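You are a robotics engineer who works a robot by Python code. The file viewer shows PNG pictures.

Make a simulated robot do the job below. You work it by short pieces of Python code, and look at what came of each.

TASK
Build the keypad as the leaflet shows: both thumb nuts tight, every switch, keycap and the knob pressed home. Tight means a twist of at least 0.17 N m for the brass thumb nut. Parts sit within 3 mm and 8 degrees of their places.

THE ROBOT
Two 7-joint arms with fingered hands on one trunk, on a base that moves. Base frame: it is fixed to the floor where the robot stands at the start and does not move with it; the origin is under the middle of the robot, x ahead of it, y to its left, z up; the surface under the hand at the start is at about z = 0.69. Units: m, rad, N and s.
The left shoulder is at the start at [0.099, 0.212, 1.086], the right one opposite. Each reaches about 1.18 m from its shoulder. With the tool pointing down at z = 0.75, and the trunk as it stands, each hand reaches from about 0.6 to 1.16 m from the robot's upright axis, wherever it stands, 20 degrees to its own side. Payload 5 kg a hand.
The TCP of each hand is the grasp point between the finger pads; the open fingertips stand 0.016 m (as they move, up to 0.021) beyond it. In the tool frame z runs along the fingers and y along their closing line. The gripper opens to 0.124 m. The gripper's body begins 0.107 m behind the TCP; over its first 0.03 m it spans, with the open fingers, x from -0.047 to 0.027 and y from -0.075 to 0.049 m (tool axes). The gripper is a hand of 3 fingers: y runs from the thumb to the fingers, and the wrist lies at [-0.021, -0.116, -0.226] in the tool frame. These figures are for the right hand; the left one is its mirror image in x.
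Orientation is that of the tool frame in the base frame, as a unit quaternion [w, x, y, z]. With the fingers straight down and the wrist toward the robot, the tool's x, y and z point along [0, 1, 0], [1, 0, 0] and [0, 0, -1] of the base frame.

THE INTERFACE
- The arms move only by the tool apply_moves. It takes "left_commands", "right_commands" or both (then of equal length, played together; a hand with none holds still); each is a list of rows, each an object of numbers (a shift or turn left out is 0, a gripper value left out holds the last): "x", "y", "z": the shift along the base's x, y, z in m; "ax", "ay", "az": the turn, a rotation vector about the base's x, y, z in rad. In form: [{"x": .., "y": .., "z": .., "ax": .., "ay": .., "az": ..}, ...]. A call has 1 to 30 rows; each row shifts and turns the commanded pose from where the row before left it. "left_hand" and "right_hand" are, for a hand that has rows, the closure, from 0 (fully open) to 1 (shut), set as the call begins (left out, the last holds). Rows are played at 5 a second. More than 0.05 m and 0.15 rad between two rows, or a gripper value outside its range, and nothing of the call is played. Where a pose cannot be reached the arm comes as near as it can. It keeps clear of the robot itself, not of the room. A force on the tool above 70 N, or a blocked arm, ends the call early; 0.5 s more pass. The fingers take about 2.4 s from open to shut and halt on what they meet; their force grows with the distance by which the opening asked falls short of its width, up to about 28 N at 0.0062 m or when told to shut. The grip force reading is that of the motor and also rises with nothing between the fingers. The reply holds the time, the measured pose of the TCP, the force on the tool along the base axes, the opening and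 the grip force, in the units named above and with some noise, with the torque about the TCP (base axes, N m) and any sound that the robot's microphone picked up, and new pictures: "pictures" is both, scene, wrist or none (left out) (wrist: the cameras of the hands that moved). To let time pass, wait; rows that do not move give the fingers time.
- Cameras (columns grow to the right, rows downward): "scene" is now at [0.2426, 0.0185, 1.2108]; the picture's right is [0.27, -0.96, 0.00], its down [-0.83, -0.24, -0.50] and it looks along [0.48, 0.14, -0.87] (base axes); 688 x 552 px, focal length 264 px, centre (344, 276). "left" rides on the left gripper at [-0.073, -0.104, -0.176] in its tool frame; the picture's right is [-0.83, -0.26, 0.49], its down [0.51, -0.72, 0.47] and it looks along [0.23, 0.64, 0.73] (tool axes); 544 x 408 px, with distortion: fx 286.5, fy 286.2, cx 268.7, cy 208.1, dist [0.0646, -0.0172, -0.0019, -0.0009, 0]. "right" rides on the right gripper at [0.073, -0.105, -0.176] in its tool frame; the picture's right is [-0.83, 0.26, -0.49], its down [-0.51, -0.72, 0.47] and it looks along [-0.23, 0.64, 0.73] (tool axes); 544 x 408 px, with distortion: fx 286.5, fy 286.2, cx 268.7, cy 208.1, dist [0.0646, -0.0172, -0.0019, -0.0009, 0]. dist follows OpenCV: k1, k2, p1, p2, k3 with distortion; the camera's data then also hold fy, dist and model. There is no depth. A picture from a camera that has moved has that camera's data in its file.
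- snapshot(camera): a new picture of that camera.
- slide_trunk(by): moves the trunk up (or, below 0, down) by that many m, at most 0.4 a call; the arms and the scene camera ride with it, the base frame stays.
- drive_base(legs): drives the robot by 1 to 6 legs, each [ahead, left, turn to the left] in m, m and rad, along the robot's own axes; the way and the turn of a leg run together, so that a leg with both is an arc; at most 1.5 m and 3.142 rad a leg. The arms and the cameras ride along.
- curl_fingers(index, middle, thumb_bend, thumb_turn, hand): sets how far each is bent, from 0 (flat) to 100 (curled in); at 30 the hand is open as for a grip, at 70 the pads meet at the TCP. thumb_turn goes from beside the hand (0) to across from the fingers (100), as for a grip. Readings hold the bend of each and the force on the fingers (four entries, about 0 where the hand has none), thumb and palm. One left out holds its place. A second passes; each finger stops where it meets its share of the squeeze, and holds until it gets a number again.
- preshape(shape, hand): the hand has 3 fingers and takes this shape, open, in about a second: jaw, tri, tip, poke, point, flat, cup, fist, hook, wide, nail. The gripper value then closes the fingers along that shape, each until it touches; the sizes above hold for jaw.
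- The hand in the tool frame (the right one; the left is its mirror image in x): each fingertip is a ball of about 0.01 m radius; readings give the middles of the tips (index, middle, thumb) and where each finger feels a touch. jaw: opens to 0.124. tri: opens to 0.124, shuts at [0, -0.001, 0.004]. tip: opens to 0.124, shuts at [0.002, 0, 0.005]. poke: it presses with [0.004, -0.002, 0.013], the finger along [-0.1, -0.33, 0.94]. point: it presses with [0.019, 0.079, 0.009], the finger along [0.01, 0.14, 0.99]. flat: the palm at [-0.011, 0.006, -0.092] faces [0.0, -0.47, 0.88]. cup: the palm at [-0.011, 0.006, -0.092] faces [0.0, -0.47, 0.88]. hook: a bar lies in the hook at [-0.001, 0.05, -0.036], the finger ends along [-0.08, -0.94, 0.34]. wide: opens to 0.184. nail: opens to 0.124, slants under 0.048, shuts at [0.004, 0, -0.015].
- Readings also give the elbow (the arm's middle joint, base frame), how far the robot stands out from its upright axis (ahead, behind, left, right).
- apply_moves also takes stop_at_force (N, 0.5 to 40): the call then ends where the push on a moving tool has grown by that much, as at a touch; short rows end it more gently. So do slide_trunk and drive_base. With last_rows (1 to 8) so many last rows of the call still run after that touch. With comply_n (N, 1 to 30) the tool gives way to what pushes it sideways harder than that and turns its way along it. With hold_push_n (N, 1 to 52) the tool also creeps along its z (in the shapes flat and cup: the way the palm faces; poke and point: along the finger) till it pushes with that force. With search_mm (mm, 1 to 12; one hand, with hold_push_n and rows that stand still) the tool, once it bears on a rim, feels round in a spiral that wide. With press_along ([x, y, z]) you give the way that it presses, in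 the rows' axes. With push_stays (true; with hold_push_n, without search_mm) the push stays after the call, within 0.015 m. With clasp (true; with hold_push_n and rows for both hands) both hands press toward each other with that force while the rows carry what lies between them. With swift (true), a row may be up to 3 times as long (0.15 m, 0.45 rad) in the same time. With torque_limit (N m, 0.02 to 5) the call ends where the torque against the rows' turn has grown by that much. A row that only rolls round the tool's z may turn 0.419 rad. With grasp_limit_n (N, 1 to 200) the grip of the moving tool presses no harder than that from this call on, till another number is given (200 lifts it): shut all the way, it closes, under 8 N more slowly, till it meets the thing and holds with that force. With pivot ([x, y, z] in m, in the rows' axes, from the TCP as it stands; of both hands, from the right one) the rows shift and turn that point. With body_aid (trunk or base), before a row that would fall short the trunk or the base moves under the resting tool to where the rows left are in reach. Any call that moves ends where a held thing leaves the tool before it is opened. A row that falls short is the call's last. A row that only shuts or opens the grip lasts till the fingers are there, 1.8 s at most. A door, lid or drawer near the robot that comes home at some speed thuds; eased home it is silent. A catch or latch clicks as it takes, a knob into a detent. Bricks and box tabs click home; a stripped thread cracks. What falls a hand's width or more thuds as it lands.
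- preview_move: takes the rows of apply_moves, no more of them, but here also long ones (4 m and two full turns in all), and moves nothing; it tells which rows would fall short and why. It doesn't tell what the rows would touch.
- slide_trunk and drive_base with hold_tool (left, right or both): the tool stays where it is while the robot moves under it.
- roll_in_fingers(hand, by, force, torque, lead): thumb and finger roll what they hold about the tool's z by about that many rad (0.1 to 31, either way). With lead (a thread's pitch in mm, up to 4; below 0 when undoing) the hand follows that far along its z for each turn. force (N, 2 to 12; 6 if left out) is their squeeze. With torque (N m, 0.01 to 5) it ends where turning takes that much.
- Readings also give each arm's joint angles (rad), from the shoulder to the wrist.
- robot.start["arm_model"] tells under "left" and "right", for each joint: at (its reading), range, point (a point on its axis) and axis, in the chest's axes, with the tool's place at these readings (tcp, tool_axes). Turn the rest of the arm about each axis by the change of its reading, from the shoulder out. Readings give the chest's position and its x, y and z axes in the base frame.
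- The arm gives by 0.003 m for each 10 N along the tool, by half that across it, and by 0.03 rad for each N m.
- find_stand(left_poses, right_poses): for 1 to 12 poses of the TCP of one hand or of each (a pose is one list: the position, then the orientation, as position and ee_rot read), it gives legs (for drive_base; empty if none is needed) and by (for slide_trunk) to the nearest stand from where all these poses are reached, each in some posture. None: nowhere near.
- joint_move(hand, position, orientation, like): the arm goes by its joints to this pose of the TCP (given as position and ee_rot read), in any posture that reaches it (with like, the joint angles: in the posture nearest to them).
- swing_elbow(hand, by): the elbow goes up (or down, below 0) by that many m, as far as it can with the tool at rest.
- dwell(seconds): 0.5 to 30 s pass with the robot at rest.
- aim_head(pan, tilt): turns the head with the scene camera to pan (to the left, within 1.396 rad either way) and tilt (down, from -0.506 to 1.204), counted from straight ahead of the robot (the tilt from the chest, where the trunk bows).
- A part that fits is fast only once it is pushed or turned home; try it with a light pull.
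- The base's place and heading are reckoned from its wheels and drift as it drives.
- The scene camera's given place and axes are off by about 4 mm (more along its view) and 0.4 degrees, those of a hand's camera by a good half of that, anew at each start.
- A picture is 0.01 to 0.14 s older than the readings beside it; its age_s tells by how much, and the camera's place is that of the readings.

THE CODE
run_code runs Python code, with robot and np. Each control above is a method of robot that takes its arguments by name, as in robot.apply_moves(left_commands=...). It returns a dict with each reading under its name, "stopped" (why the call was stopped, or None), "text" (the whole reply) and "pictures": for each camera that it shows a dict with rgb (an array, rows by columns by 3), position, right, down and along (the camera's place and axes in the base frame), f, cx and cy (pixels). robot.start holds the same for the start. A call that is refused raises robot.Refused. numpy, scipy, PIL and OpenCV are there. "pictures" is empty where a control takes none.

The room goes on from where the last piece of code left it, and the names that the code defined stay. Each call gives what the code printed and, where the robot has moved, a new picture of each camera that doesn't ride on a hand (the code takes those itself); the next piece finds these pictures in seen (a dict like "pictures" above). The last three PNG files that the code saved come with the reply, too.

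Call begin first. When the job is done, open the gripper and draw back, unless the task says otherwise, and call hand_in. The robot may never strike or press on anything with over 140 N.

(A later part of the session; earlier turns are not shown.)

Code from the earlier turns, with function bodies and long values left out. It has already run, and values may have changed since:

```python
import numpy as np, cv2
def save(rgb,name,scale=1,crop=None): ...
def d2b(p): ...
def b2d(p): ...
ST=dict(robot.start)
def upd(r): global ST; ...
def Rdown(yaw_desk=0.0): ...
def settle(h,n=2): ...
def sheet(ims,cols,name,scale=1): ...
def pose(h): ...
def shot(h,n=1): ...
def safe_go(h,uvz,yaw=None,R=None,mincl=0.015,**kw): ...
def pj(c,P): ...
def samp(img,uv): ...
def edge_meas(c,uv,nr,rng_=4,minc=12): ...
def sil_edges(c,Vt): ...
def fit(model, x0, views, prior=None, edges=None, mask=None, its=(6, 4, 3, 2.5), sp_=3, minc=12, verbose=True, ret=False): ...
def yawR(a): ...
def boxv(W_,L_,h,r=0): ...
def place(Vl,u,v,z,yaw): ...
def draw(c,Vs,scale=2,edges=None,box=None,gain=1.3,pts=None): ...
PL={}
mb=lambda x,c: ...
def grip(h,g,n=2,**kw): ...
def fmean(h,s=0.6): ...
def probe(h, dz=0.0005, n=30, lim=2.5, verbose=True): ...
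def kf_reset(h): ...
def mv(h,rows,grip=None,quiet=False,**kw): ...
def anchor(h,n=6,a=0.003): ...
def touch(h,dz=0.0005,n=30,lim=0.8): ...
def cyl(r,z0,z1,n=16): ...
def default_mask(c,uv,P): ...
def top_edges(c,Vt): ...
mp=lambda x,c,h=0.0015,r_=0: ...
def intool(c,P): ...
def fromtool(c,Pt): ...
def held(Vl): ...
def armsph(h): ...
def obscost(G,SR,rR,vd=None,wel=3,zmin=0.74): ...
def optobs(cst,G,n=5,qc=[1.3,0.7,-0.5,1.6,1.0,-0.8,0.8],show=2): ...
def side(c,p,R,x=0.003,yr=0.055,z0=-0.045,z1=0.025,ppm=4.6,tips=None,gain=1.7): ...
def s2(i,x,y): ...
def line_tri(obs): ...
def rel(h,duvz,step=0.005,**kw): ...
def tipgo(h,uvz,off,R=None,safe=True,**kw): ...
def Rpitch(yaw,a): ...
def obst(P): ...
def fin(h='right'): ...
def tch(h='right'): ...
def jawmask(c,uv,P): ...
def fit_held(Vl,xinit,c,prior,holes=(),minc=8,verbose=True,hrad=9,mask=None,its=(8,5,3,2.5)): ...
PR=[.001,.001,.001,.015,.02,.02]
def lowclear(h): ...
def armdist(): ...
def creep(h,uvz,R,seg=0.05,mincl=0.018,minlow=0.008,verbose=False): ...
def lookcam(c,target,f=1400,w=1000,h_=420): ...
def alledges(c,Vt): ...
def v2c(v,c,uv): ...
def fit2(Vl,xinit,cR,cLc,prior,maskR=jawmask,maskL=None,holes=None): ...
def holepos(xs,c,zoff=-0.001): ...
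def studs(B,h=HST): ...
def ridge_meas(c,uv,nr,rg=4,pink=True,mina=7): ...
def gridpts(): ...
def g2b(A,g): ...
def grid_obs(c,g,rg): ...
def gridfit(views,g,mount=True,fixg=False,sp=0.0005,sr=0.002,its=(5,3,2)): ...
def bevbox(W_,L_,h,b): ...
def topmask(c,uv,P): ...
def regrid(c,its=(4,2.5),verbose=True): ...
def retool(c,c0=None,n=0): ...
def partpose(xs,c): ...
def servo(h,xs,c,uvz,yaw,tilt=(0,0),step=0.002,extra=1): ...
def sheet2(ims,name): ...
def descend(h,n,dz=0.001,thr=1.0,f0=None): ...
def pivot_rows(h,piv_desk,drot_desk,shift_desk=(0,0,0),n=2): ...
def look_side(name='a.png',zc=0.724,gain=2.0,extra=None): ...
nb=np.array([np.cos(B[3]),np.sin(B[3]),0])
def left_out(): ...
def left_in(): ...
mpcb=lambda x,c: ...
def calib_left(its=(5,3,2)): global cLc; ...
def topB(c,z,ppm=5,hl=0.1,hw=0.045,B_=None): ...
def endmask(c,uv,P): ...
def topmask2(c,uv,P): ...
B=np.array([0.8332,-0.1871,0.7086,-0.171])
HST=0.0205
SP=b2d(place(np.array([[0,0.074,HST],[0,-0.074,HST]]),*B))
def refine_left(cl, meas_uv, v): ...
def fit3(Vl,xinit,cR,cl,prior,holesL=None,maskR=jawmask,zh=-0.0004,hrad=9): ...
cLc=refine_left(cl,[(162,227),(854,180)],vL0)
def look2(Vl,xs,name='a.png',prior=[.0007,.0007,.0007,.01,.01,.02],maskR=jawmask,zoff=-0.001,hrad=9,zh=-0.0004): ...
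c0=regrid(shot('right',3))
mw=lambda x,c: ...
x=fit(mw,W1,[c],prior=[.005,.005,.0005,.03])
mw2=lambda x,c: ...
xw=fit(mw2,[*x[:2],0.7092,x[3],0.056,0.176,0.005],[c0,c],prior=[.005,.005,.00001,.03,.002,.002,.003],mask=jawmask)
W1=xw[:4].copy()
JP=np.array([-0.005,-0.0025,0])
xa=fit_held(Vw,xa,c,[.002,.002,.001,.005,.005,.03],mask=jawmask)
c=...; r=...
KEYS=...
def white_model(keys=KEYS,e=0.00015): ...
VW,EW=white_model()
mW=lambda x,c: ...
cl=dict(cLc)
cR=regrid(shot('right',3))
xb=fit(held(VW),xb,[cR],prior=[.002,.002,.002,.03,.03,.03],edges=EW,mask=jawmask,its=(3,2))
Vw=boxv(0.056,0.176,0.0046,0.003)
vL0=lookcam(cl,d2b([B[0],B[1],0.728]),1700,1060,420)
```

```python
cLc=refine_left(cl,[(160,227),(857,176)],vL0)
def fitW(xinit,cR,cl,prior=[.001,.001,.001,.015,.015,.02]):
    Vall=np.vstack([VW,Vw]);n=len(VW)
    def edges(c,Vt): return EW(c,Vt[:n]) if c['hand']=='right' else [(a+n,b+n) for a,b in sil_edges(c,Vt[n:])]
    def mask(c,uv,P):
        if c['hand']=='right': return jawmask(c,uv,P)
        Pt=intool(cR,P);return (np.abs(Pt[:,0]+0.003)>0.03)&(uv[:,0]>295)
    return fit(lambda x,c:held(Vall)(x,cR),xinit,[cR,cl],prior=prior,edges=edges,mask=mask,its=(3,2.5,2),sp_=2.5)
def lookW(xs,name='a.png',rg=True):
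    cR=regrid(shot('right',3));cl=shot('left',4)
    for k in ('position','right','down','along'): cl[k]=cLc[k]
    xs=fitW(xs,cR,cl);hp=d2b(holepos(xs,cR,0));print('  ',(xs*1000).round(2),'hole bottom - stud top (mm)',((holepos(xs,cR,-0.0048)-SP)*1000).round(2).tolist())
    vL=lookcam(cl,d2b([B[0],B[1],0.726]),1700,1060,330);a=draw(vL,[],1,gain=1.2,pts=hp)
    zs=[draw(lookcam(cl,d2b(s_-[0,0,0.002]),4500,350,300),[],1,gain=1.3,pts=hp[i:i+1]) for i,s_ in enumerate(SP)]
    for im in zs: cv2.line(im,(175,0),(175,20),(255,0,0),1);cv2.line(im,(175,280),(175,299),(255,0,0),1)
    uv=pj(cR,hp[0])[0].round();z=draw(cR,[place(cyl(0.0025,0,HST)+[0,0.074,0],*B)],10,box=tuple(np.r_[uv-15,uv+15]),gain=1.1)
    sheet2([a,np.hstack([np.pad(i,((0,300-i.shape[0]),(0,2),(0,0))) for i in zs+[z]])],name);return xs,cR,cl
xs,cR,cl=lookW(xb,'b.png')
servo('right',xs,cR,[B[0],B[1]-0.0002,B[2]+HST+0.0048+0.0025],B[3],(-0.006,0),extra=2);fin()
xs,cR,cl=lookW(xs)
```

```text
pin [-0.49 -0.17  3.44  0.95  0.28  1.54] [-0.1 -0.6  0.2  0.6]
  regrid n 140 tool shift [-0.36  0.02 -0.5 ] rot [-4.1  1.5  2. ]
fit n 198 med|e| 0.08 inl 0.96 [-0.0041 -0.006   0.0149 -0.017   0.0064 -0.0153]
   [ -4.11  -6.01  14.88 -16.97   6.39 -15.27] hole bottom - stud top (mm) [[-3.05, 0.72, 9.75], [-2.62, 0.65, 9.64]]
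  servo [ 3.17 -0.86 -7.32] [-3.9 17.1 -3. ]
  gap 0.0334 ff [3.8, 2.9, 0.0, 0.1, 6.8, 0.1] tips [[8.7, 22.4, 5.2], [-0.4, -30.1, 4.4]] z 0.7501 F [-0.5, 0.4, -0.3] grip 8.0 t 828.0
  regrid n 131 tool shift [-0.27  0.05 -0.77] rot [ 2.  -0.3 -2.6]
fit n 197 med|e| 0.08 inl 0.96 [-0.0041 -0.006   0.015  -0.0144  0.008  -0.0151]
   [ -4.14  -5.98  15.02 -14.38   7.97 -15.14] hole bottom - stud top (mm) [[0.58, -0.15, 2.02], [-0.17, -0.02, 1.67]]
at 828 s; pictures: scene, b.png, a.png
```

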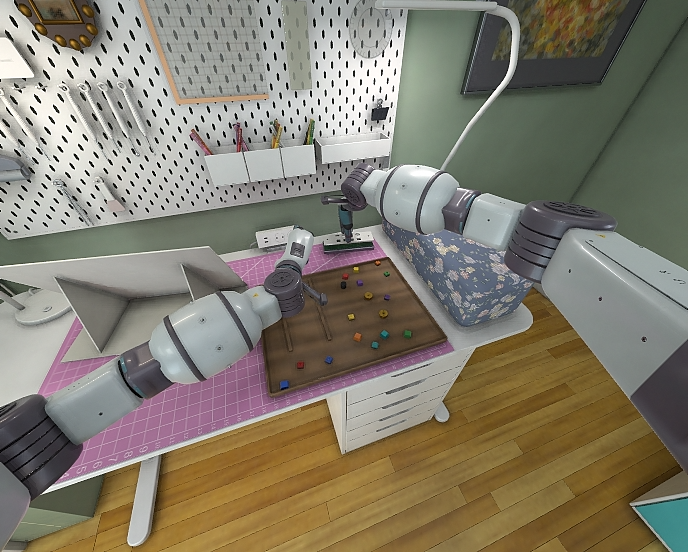

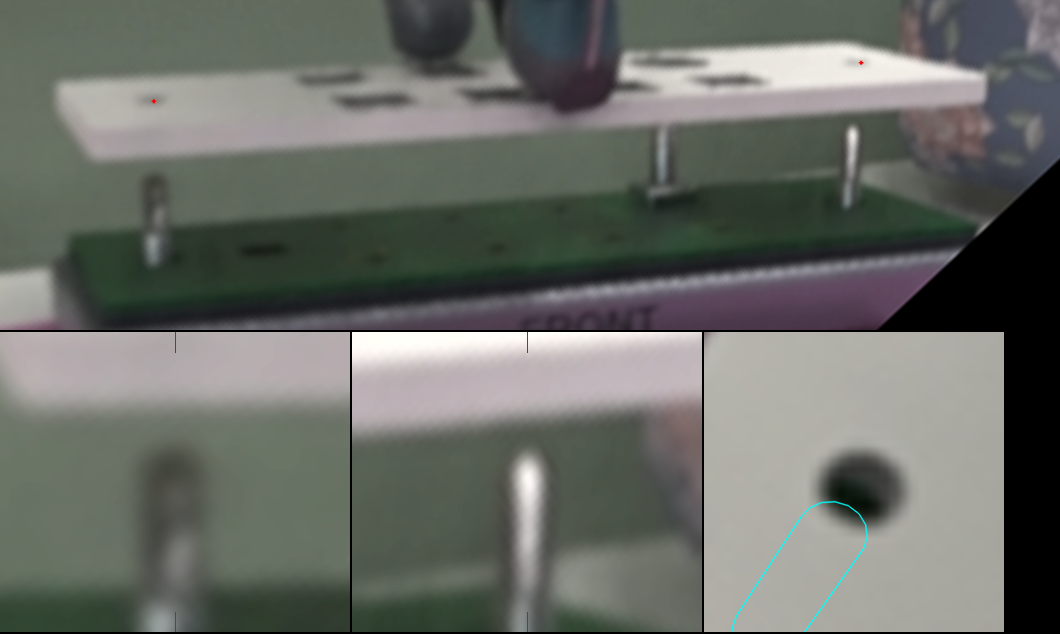

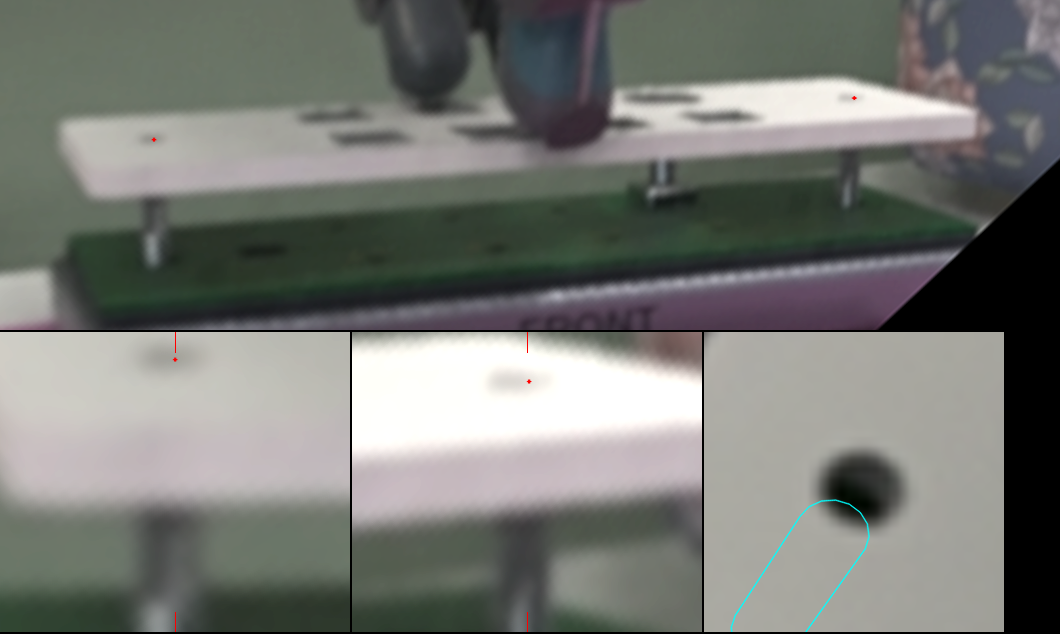

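```python
rel('right',[-0.0003,0,-0.0005]);settle('right',1)
descend('right',7,dz=0.0007,thr=0.6);fin();xs,cR,cl=lookW(xs)
```

```text
[([3.8, 3.0, 6.8], 0.2), ([3.8, 3.0, 6.9], -0.3), ([3.9, 2.6, 7.0], 0.2), ([4.0, 2.5, 7.1], 1.4), ([3.8, 2.7, 7.1], -0.6), ([3.7, 2.7, 7.0], 0.3), ([3.8, 2.7, 7.0], -0.7)]
  gap 0.0334 ff [3.8, 2.7, 0.0, 0.0, 7.0, 0.0] tips [[8.7, 22.4, 5.2], [-0.4, -30.1, 4.4]] z 0.7465 F [0.6, -0.3, -0.7] grip 8.2 t 832.1
  regrid n 130 tool shift [-0.15 -0.2  -0.79] rot [ 1.  -0.2 -1.8]
fit n 198 med|e| 0.10 inl 0.95 [-0.0042 -0.0059  0.0152 -0.0158  0.0154 -0.0205]
   [ -4.16  -5.86  15.16 -15.79  15.37 -20.5 ] hole bottom - stud top (mm) [[-0.02, -0.29, -2.99], [-0.05, -0.28, -4.52]]
at 832 s; pictures: scene, a.png
```

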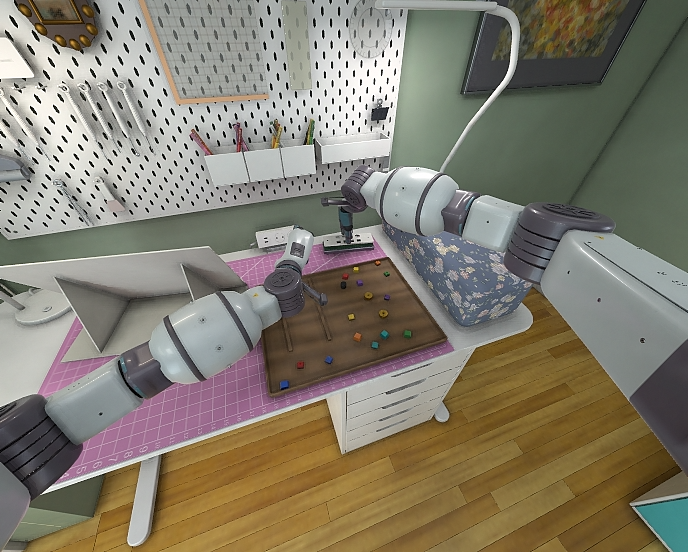

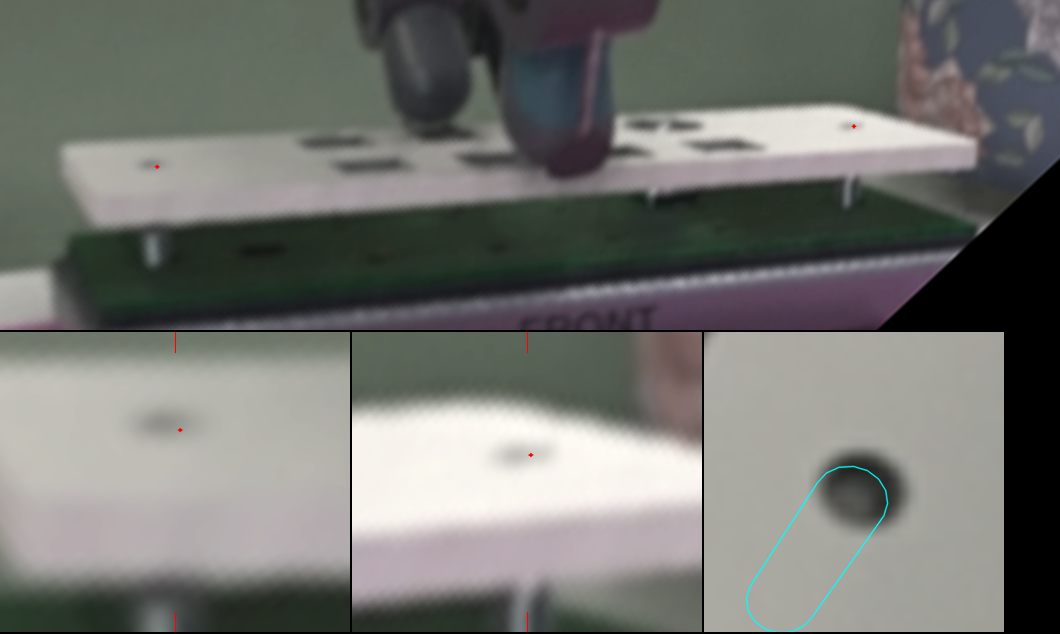

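```python
mv('right',pivot_rows('right',[B[0],B[1],0.728],nb*-0.007,[0,0,-0.001],2)+[dict(x=0)])
descend('right',16,dz=0.001,thr=1.5);fin();tch();xs,cR,cl=lookW(xs);print(b2d(partpose(xs,cR)[0]))
```

```text
change at step 13
[([3.8, 2.6, 7.2], -0.1), ([3.8, 2.7, 7.0], -0.1), ([3.7, 2.7, 7.0], -0.7), ([3.8, 2.6, 6.9], -0.7), ([3.8, 2.8, 7.0], -0.4), ([3.8, 2.6, 7.2], -0.8), ([3.7, 2.8, 7.1], -1.0), ([3.8, 2.8, 7.0], -0.3), ([3.8, 2.8, 7.0], -0.8), ([3.8, 2.7, 7.0], -0.6), ([3.8, 2.9, 6.9], -0.8), ([3.7, 2.9, 7.0], 0.3), ([4.1, 2.9, 7.0], 1.8), ([6.0, 2.7, 7.3], 2.6)]
  gap 0.0334 ff [6.0, 2.7, 0.0, 0.1, 7.3, 0.0] tips [[8.7, 22.4, 5.2], [-0.4, -30.1, 4.4]] z 0.7338 F [-0.3, 0.0, 2.6] grip 8.2 t 839.9
   ['right_touch: [[0.013, 0.0223, 0.0154], [-0.0224, 0.0227, 0.015], [-0.0079, -0.0328, 0.0148]]']
  regrid n 130 tool shift [-0.34 -0.56  1.97] rot [-1.  -1.6 -1.4]
fit n 194 med|e| 0.06 inl 0.96 [-0.0041 -0.0058  0.0153 -0.0212  0.0165 -0.0248]
   [ -4.09  -5.78  15.26 -21.24  16.49 -24.77] hole bottom - stud top (mm) [[-0.42, -0.51, -16.1], [0.1, -0.6, -16.61]]
[ 0.833  -0.1877  0.7175]
at 840 s; pictures: scene, a.png
```

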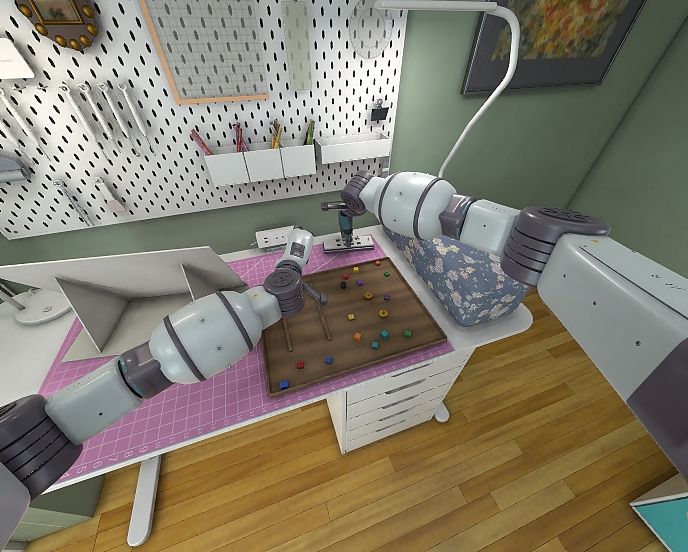

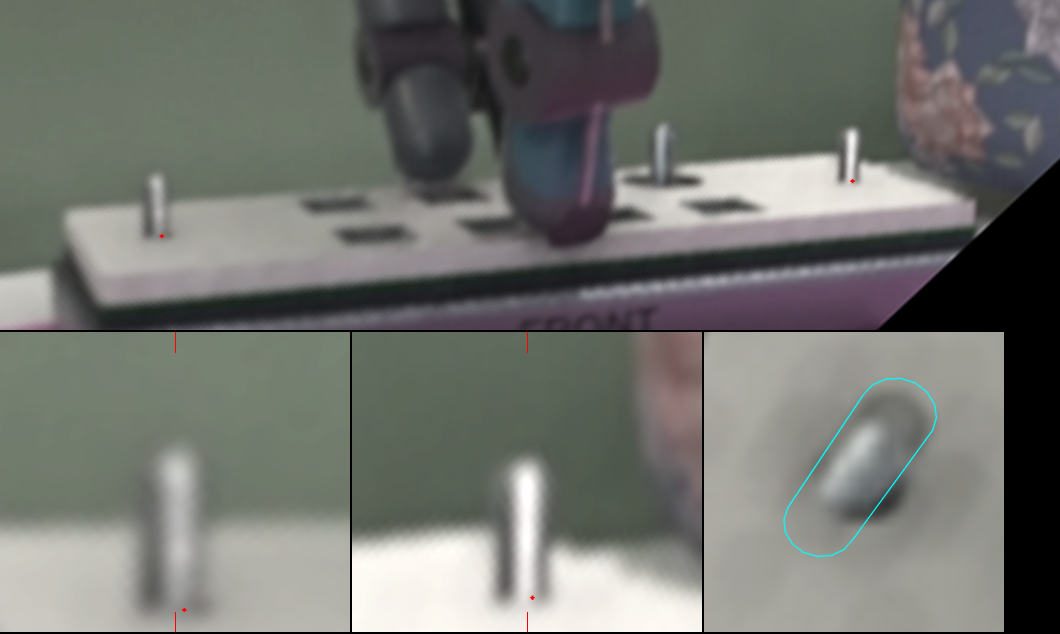

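```python
mv('right',[dict(z=0.0012),dict(z=0)]);grip('right',0.6,5);fin();mv('right',[dict(z=0.005)]*2+[dict(z=0.012)]*2);settle('right')
cR,cl=look_side('b.png',gain=1.3)
left_out();grip('right',0.85,4)
TV=[]
for u,v,z,yaw in [(0.76,-0.2,0.765,0.0),(0.72,-0.27,0.75,0.0),(0.70,-0.2,0.745,0.5),(0.66,-0.28,0.75,-0.5),(0.62,-0.2,0.745,0),(0.60,-0.25,0.75,0.4),(0.56,-0.22,0.745,-0.6),(0.54,-0.14,0.745,0.2),(0.47,-0.23,0.745,0.0),(0.46,-0.16,0.745,0.7),(0.45,-0.14,0.745,-0.4),(0.45,-0.03,0.745,0.0),(0.44,0.04,0.745,0.6),(0.42,0.06,0.745,-0.1)]:
    try: safe_go('right',[u,v,z],yaw,mincl=0.008)
    except RuntimeError as e: print(u,v,str(e)[:200]);continue
    settle('right');TV.append(shot('right',3))
sheet([c['rgb'][:,:330] for c in TV],5,'a.png',0.85)
```

```text
gap 0.0504 ff [0.0, 0.1, 0.0, 0.1, 0.1, 0.0] tips [[8.8, 35.0, 5.0], [0.2, -36.4, 3.4]] z 0.7322 F [0.9, -0.1, 0.3] grip 0.1 t 842.2
3 [0.62 0.   0.88] (np.float64(0.116), 'stand', 'hand') (0.087, 'upper') 0.096 [0.3173 0.4937 0.8757]
2 [0.52 0.08 1.  ] (np.float64(0.088), 'stand', 'tip') (0.155, 'upper') 0.214 [0.3352 0.5337 0.9444]
3 [0.47 0.33 1.07] (np.float64(0.119), 'stand', 'fing') (0.298, 'upper') 0.445 [0.1708 0.7328 1.0468]
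at 887 s; pictures: scene, b.png, a.png
```

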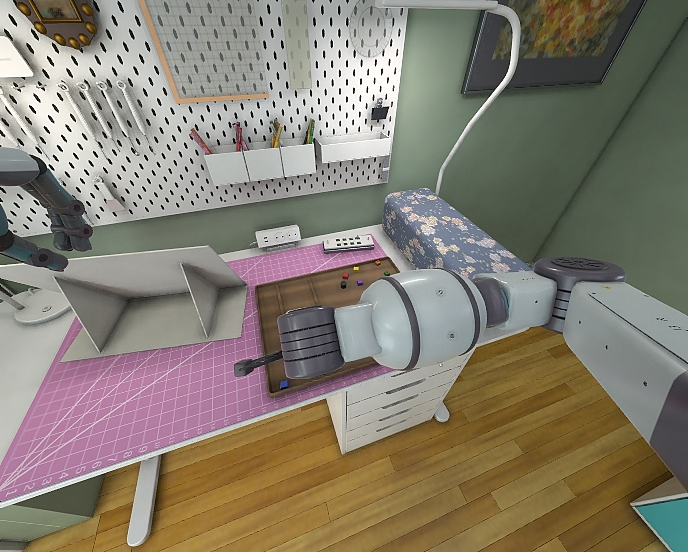

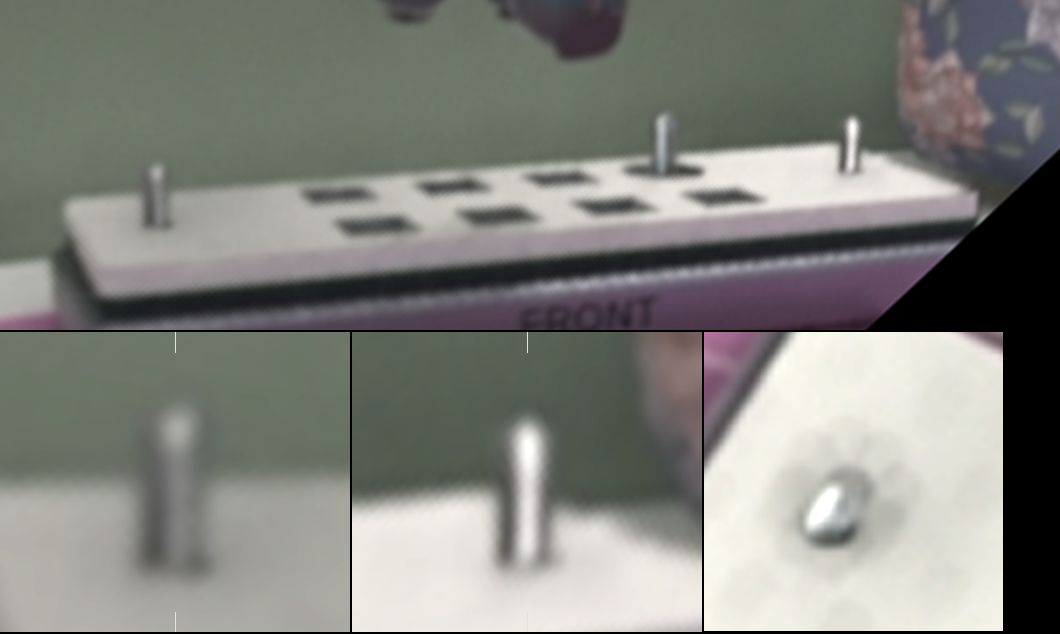

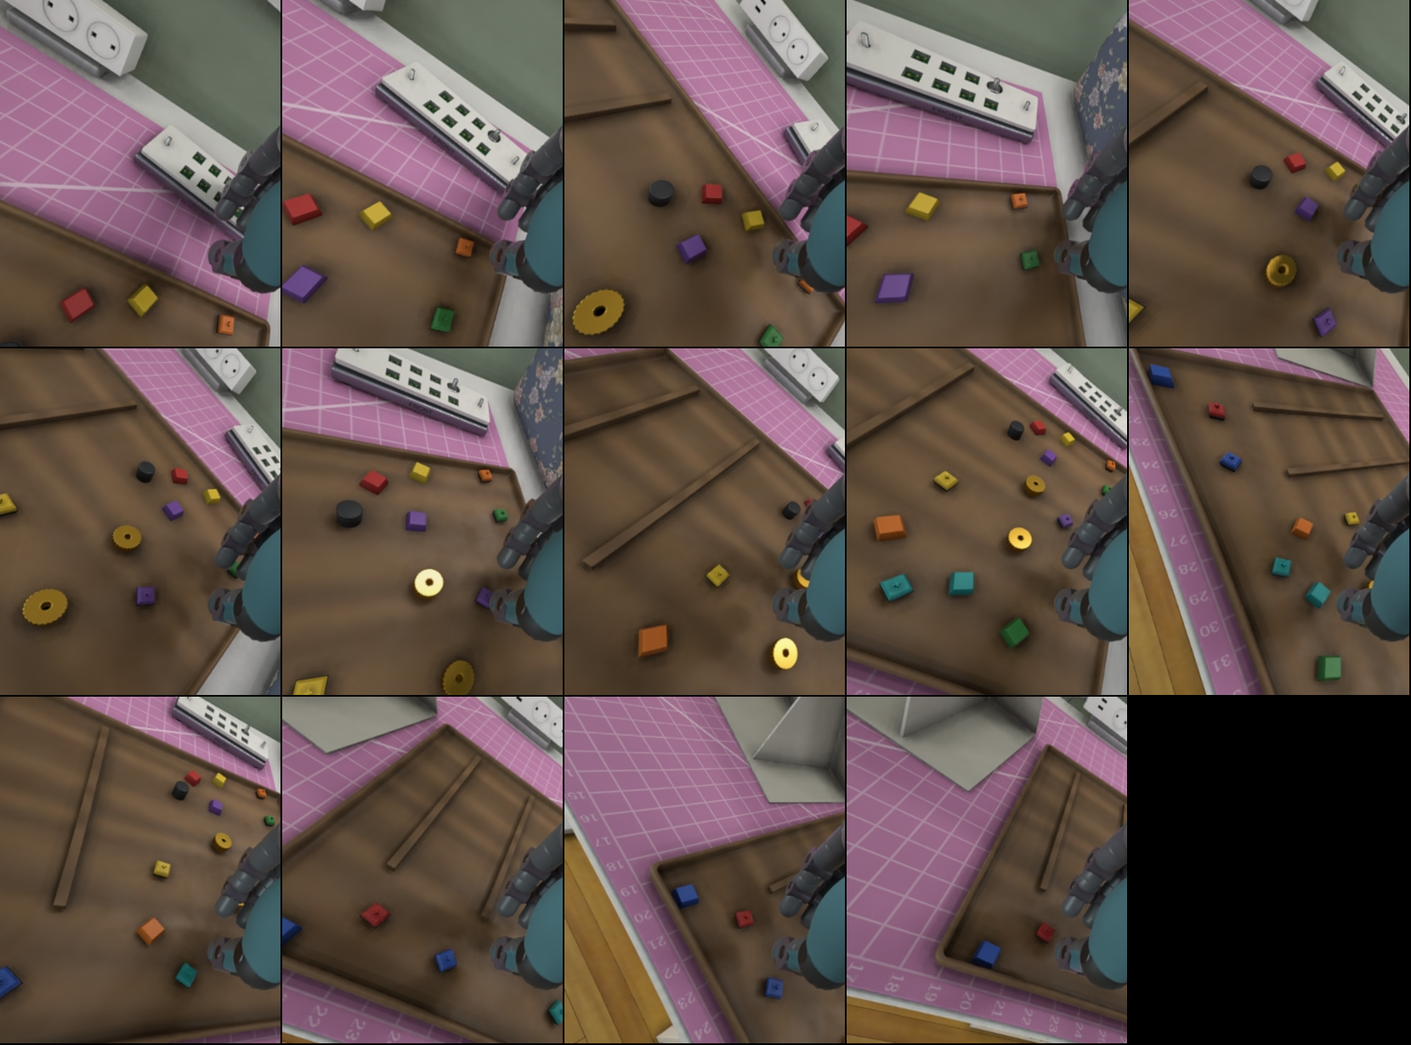

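```python
import inspect, time
import dis, linecache
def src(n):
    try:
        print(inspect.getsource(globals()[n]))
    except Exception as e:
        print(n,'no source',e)
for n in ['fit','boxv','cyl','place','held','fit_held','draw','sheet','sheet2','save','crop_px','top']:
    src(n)
```

```text
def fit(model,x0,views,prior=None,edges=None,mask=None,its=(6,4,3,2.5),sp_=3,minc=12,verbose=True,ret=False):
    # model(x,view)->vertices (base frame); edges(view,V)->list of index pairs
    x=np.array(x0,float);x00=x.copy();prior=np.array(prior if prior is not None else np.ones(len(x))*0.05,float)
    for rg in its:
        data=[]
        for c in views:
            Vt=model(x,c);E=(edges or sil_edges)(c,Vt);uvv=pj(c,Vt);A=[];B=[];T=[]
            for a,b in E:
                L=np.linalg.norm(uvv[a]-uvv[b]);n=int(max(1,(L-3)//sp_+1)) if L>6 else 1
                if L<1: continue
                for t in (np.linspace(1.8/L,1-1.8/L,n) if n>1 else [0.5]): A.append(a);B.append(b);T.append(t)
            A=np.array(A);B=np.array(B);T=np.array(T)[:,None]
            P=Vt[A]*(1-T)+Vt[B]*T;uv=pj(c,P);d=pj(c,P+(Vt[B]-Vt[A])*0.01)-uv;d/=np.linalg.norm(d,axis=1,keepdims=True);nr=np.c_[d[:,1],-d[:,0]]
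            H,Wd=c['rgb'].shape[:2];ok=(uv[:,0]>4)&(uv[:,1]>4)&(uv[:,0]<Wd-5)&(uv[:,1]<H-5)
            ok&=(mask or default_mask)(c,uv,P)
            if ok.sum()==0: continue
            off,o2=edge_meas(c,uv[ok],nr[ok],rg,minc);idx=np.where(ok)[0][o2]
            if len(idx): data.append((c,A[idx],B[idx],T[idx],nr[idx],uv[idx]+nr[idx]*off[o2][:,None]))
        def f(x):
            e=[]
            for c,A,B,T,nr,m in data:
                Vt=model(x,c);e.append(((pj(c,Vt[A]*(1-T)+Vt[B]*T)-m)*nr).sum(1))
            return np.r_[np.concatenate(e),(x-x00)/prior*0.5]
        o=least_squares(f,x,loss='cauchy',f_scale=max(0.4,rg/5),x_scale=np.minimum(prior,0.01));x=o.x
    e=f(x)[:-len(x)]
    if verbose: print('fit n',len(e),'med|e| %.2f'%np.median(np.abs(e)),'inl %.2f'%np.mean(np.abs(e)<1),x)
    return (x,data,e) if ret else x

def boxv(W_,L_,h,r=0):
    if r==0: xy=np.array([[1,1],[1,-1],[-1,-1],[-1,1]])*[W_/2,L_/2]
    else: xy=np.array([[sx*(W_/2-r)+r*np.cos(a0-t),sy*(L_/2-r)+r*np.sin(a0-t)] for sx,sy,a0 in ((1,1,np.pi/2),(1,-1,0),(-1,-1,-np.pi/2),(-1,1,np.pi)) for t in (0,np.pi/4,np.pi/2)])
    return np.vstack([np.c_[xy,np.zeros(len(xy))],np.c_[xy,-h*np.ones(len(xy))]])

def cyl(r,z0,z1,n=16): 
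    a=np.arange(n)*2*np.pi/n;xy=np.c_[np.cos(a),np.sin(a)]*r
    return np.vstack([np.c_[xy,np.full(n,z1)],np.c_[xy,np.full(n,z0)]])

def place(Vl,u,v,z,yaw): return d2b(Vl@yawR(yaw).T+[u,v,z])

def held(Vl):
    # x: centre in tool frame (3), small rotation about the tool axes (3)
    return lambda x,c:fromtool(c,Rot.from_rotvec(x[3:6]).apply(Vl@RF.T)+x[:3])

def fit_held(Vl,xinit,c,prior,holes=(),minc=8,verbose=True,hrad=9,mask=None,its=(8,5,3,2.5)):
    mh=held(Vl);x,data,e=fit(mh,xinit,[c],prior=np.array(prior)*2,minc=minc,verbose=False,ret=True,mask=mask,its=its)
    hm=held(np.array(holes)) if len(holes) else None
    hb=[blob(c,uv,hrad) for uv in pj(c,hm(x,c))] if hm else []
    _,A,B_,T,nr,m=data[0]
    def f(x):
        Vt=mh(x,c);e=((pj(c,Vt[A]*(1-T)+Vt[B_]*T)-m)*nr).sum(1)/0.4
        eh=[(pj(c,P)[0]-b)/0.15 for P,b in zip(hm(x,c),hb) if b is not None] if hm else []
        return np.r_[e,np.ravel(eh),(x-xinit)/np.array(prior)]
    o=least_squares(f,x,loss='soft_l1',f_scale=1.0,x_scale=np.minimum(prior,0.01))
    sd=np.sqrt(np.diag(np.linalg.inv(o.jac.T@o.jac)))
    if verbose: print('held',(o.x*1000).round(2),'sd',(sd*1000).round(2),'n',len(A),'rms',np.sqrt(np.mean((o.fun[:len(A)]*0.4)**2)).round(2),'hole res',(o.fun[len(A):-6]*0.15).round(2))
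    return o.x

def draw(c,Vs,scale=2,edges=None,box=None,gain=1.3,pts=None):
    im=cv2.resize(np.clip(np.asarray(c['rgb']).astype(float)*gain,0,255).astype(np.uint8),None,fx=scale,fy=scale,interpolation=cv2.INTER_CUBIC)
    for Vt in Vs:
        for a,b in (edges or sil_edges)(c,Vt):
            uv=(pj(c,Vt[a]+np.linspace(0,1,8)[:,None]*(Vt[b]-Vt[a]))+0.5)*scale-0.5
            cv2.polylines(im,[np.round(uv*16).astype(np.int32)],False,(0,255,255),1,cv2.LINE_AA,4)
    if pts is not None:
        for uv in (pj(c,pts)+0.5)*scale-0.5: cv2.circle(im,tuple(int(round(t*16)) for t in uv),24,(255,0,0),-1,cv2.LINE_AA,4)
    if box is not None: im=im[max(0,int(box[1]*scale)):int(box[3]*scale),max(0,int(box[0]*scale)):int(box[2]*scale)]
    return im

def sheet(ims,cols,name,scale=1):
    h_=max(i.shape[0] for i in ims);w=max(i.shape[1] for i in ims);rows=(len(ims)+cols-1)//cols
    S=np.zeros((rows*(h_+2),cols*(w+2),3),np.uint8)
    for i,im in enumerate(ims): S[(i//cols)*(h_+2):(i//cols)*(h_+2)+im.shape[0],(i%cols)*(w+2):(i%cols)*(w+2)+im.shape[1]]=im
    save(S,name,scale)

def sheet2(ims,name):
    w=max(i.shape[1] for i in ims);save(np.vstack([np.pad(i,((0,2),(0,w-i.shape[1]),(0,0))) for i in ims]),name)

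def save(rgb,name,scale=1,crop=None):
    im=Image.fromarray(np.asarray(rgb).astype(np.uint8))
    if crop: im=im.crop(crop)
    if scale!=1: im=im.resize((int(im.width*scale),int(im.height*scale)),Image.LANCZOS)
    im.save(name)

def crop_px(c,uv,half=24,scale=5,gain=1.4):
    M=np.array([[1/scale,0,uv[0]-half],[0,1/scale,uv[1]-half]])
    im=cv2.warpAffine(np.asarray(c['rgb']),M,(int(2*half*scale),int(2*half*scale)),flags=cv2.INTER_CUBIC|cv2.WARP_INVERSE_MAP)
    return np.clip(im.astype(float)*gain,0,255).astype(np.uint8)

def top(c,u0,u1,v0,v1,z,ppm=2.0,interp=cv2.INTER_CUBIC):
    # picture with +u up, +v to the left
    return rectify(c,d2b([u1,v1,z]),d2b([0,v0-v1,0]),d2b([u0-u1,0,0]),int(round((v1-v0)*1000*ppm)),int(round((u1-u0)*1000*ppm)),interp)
at 887 s; pictures: none, as the robot has not moved
```

```python
sheet([np.clip(np.asarray(c['rgb'])*1.3,0,255).astype(np.uint8) for c in TV[:6]],3,'a.png')
sheet([np.clip(np.asarray(c['rgb'])*1.3,0,255).astype(np.uint8) for c in TV[6:12]],3,'b.png')
for c in TV: print(b2d(c['position']).round(3), b2d(c['tool'][0]).round(3))
```

```text
[ 0.658 -0.126  0.941] [ 0.76  -0.2    0.765]
[ 0.618 -0.197  0.926] [ 0.72 -0.27  0.75]
[ 0.575 -0.184  0.92 ] [ 0.7   -0.2    0.745]
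[ 0.606 -0.166  0.925] [ 0.66 -0.28  0.75]
[ 0.518 -0.127  0.921] [ 0.62  -0.2    0.745]
[ 0.477 -0.222  0.926] [ 0.6  -0.25  0.75]
[ 0.517 -0.102  0.92 ] [ 0.56  -0.22   0.744]
[ 0.425 -0.089  0.921] [ 0.54  -0.14   0.745]
[ 0.368 -0.157  0.921] [ 0.47  -0.231  0.746]
[ 0.334 -0.169  0.92 ] [ 0.46  -0.159  0.745]
[ 0.384 -0.032  0.921] [ 0.45  -0.14   0.745]
[0.348 0.044 0.92 ] [ 0.451 -0.029  0.745]
[0.314 0.042 0.92 ] [0.44  0.04  0.745]
[0.326 0.143 0.921] [0.42  0.06  0.746]
at 887 s; pictures: a.png, b.png
```

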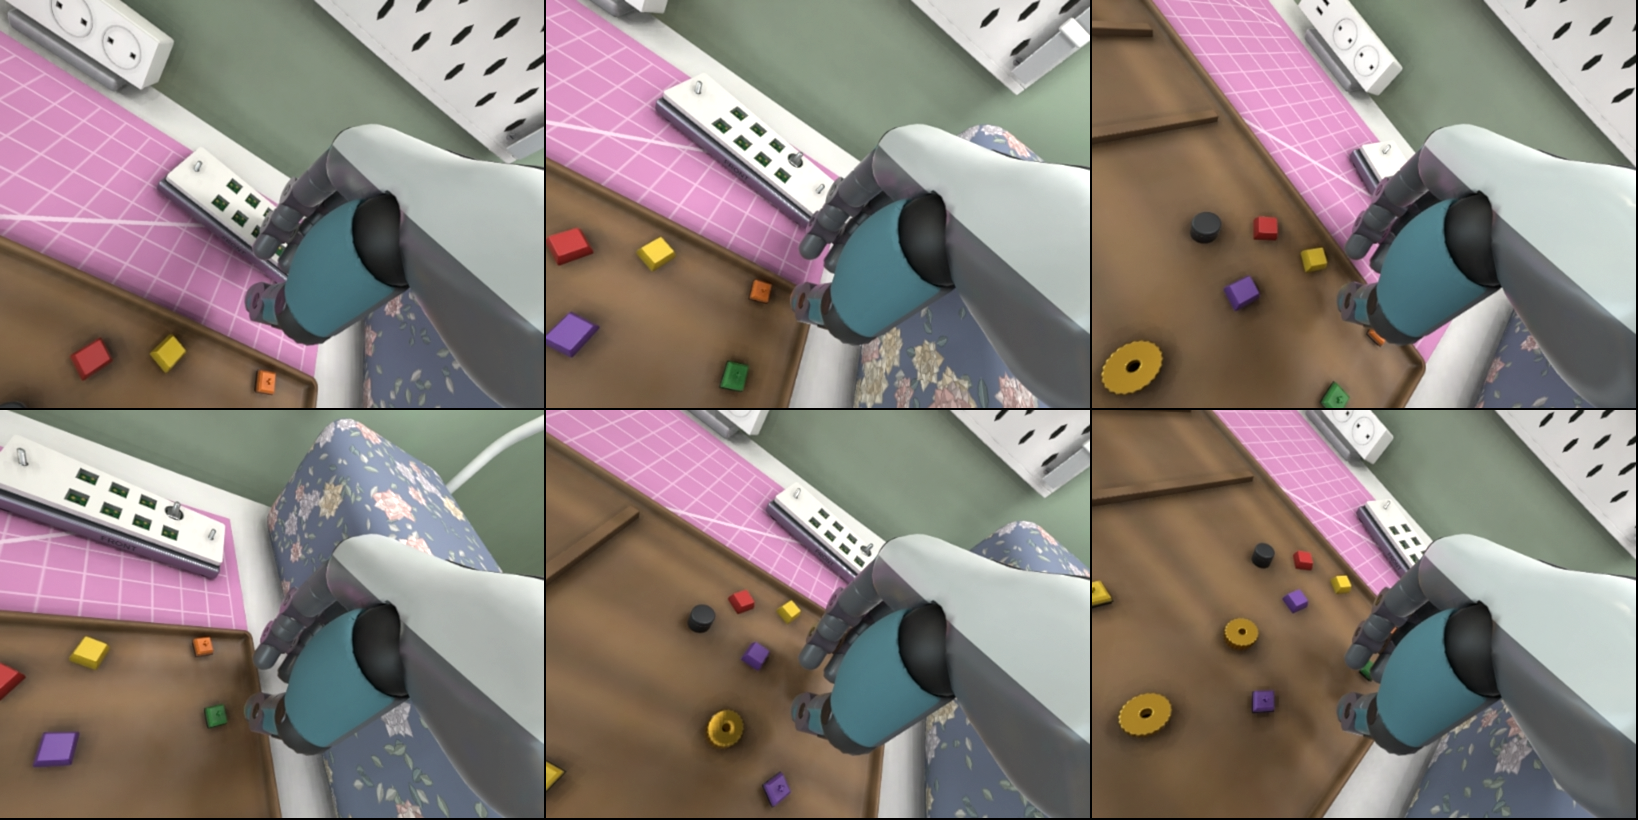

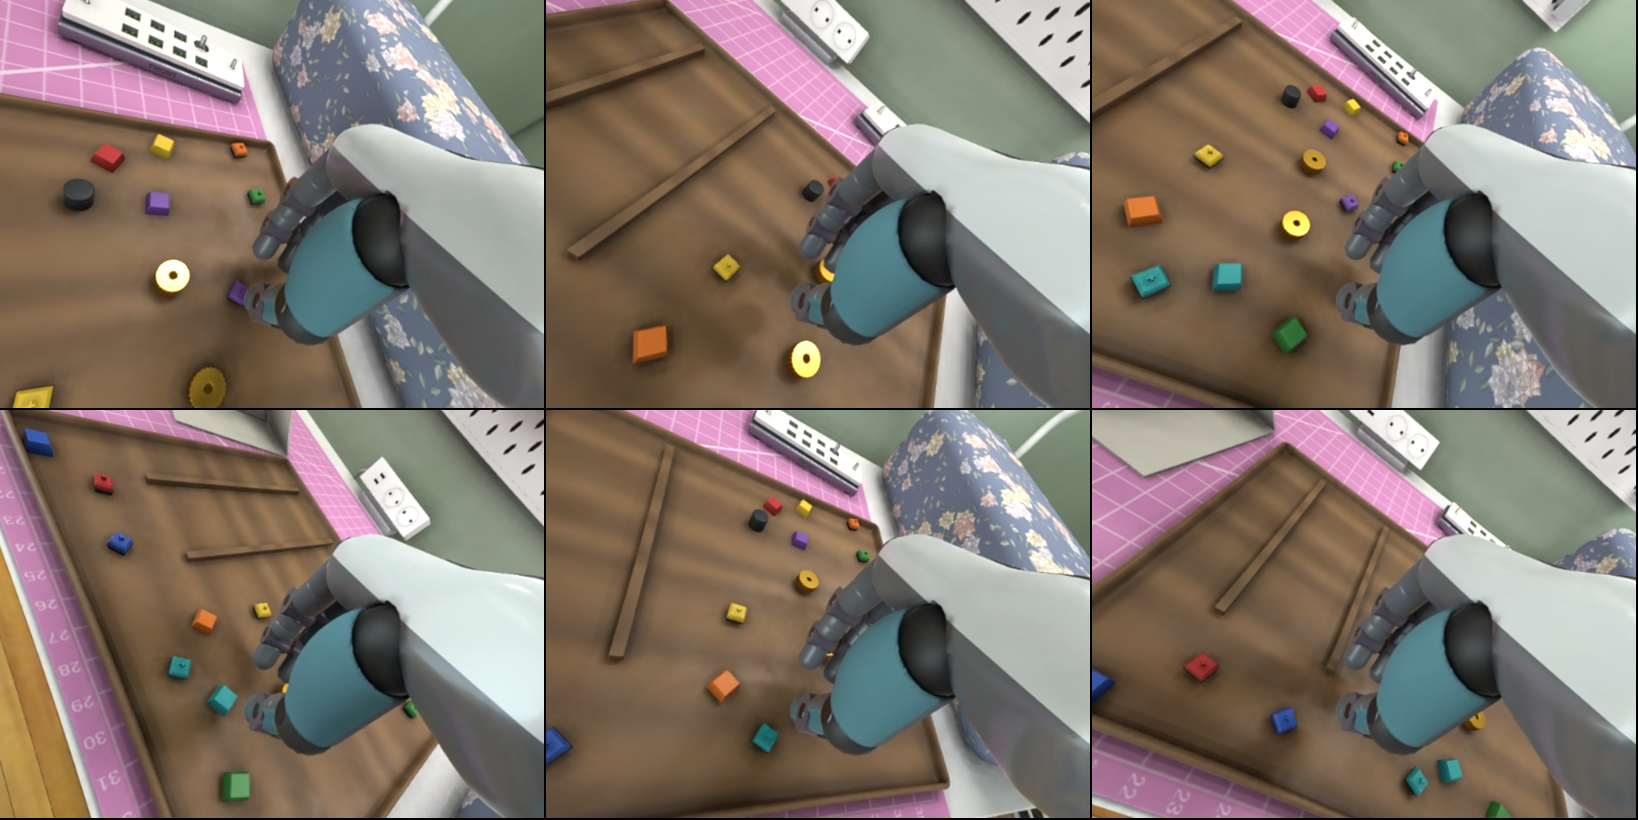

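```python
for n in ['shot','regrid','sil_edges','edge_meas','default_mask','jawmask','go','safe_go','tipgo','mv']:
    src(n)
PARTS=dict(nut1=(0.577,-0.160),nut2=(0.502,-0.174),knob=(0.641,-0.105),
 s_orange=(0.703,-0.245),s_green=(0.646,-0.251),s_purple=(0.554,-0.209),s_yellow=(0.519,-0.086),s_teal=(0.419,-0.114),s_red=(0.426,0.070),s_blue=(0.417,0.005),
 k_yellow=(0.695,-0.166),k_red=(0.675,-0.124),k_purple=(0.635,-0.156),k_orange=(0.455,-0.082),k_teal=(0.439,-0.148),k_green=(0.422,-0.204),k_blue=(0.390,0.111))
def vis(name,views=None,z=0.704,mx=226,maxd=0.4):
    out=[]
    for c in (views or TV):
        P=d2b([*PARTS[name][:2],z]);uv=pj(c,P)[0]
        if (P-c['position'])@c['along']>0.05 and 15<uv[0]<mx+15 and 15<uv[1]<395 and np.linalg.norm(P-c['position'])<maxd: out.append(c)
    return out
ims=[]
for n in ('nut1','nut2','knob'):
    for c in vis(n)[:6]:
        ims.append(draw(lookcam(c,d2b([*PARTS[n],0.703]),1500,260,260),[],1,gain=1.4))
    while len(ims)%6: ims.append(np.zeros((260,260,3),np.uint8))
sheet(ims,6,'a.png')
```

```text
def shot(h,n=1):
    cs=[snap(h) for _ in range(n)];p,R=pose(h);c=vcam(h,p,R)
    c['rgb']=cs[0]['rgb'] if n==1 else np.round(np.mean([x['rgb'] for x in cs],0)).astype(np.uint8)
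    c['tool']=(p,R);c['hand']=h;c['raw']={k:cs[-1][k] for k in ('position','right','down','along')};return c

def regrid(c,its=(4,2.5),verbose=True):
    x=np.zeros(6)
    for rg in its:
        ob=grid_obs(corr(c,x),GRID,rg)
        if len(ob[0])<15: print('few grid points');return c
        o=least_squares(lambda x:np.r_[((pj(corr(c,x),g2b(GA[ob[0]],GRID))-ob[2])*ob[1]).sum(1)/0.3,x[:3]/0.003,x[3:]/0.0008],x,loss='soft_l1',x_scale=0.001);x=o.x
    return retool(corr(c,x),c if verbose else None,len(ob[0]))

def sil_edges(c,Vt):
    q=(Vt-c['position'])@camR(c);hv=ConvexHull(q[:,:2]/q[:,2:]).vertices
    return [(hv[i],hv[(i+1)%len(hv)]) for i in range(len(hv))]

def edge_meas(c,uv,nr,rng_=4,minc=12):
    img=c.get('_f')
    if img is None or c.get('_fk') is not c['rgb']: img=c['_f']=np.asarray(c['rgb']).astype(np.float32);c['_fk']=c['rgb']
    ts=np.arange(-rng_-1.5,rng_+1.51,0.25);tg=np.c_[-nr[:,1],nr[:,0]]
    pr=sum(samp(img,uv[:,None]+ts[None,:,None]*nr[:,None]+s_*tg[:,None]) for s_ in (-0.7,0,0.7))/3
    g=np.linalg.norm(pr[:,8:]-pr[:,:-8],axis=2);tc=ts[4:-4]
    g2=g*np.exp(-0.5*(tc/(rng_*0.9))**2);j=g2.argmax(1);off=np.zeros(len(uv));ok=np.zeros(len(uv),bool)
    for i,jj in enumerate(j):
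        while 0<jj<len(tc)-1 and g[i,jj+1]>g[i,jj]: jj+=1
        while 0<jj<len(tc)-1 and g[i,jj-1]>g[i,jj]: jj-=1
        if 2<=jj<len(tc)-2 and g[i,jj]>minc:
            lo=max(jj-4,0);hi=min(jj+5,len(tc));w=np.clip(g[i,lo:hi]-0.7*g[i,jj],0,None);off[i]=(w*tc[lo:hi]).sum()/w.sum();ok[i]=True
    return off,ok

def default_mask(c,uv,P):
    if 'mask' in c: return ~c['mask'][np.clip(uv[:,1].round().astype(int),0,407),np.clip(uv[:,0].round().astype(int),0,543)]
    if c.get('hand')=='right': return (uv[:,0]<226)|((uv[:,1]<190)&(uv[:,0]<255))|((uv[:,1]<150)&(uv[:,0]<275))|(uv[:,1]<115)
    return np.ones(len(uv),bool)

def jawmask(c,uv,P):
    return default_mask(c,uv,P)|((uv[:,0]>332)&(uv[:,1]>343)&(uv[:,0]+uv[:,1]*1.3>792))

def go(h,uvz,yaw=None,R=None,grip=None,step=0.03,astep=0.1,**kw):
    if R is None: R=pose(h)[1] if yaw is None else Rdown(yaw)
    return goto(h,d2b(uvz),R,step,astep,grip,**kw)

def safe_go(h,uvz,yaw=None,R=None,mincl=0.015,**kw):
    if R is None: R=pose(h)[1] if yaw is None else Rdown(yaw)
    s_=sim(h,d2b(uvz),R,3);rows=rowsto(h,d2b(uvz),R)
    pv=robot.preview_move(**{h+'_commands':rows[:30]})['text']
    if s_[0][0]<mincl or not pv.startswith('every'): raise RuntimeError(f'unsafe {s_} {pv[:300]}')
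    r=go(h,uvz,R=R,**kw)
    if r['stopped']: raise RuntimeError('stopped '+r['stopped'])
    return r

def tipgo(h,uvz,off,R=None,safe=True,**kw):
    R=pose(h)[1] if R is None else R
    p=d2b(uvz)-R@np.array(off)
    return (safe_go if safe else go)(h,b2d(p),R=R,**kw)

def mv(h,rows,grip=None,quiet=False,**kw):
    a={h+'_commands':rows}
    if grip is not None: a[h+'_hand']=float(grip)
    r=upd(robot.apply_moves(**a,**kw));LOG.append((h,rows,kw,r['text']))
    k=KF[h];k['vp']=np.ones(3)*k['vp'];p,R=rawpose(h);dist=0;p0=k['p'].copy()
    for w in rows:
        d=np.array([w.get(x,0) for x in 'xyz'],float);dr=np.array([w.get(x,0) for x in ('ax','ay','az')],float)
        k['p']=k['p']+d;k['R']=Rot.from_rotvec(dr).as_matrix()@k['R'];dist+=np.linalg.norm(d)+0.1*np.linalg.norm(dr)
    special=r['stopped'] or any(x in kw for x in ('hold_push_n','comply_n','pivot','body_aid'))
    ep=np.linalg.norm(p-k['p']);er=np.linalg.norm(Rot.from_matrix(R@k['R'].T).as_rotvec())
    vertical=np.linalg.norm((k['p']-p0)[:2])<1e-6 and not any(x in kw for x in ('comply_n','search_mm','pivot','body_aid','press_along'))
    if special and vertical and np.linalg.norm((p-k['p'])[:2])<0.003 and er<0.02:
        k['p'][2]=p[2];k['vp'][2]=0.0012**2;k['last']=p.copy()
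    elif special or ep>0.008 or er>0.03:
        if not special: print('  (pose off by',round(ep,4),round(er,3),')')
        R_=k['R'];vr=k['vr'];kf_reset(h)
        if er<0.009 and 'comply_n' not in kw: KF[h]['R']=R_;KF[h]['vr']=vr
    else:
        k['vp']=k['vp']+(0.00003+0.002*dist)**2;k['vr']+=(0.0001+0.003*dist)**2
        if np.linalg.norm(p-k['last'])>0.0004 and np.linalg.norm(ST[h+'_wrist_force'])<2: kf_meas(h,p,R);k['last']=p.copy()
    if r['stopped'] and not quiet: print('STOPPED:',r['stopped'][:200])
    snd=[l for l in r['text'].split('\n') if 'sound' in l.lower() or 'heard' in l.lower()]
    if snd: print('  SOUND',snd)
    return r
at 887 s; pictures: a.png
```

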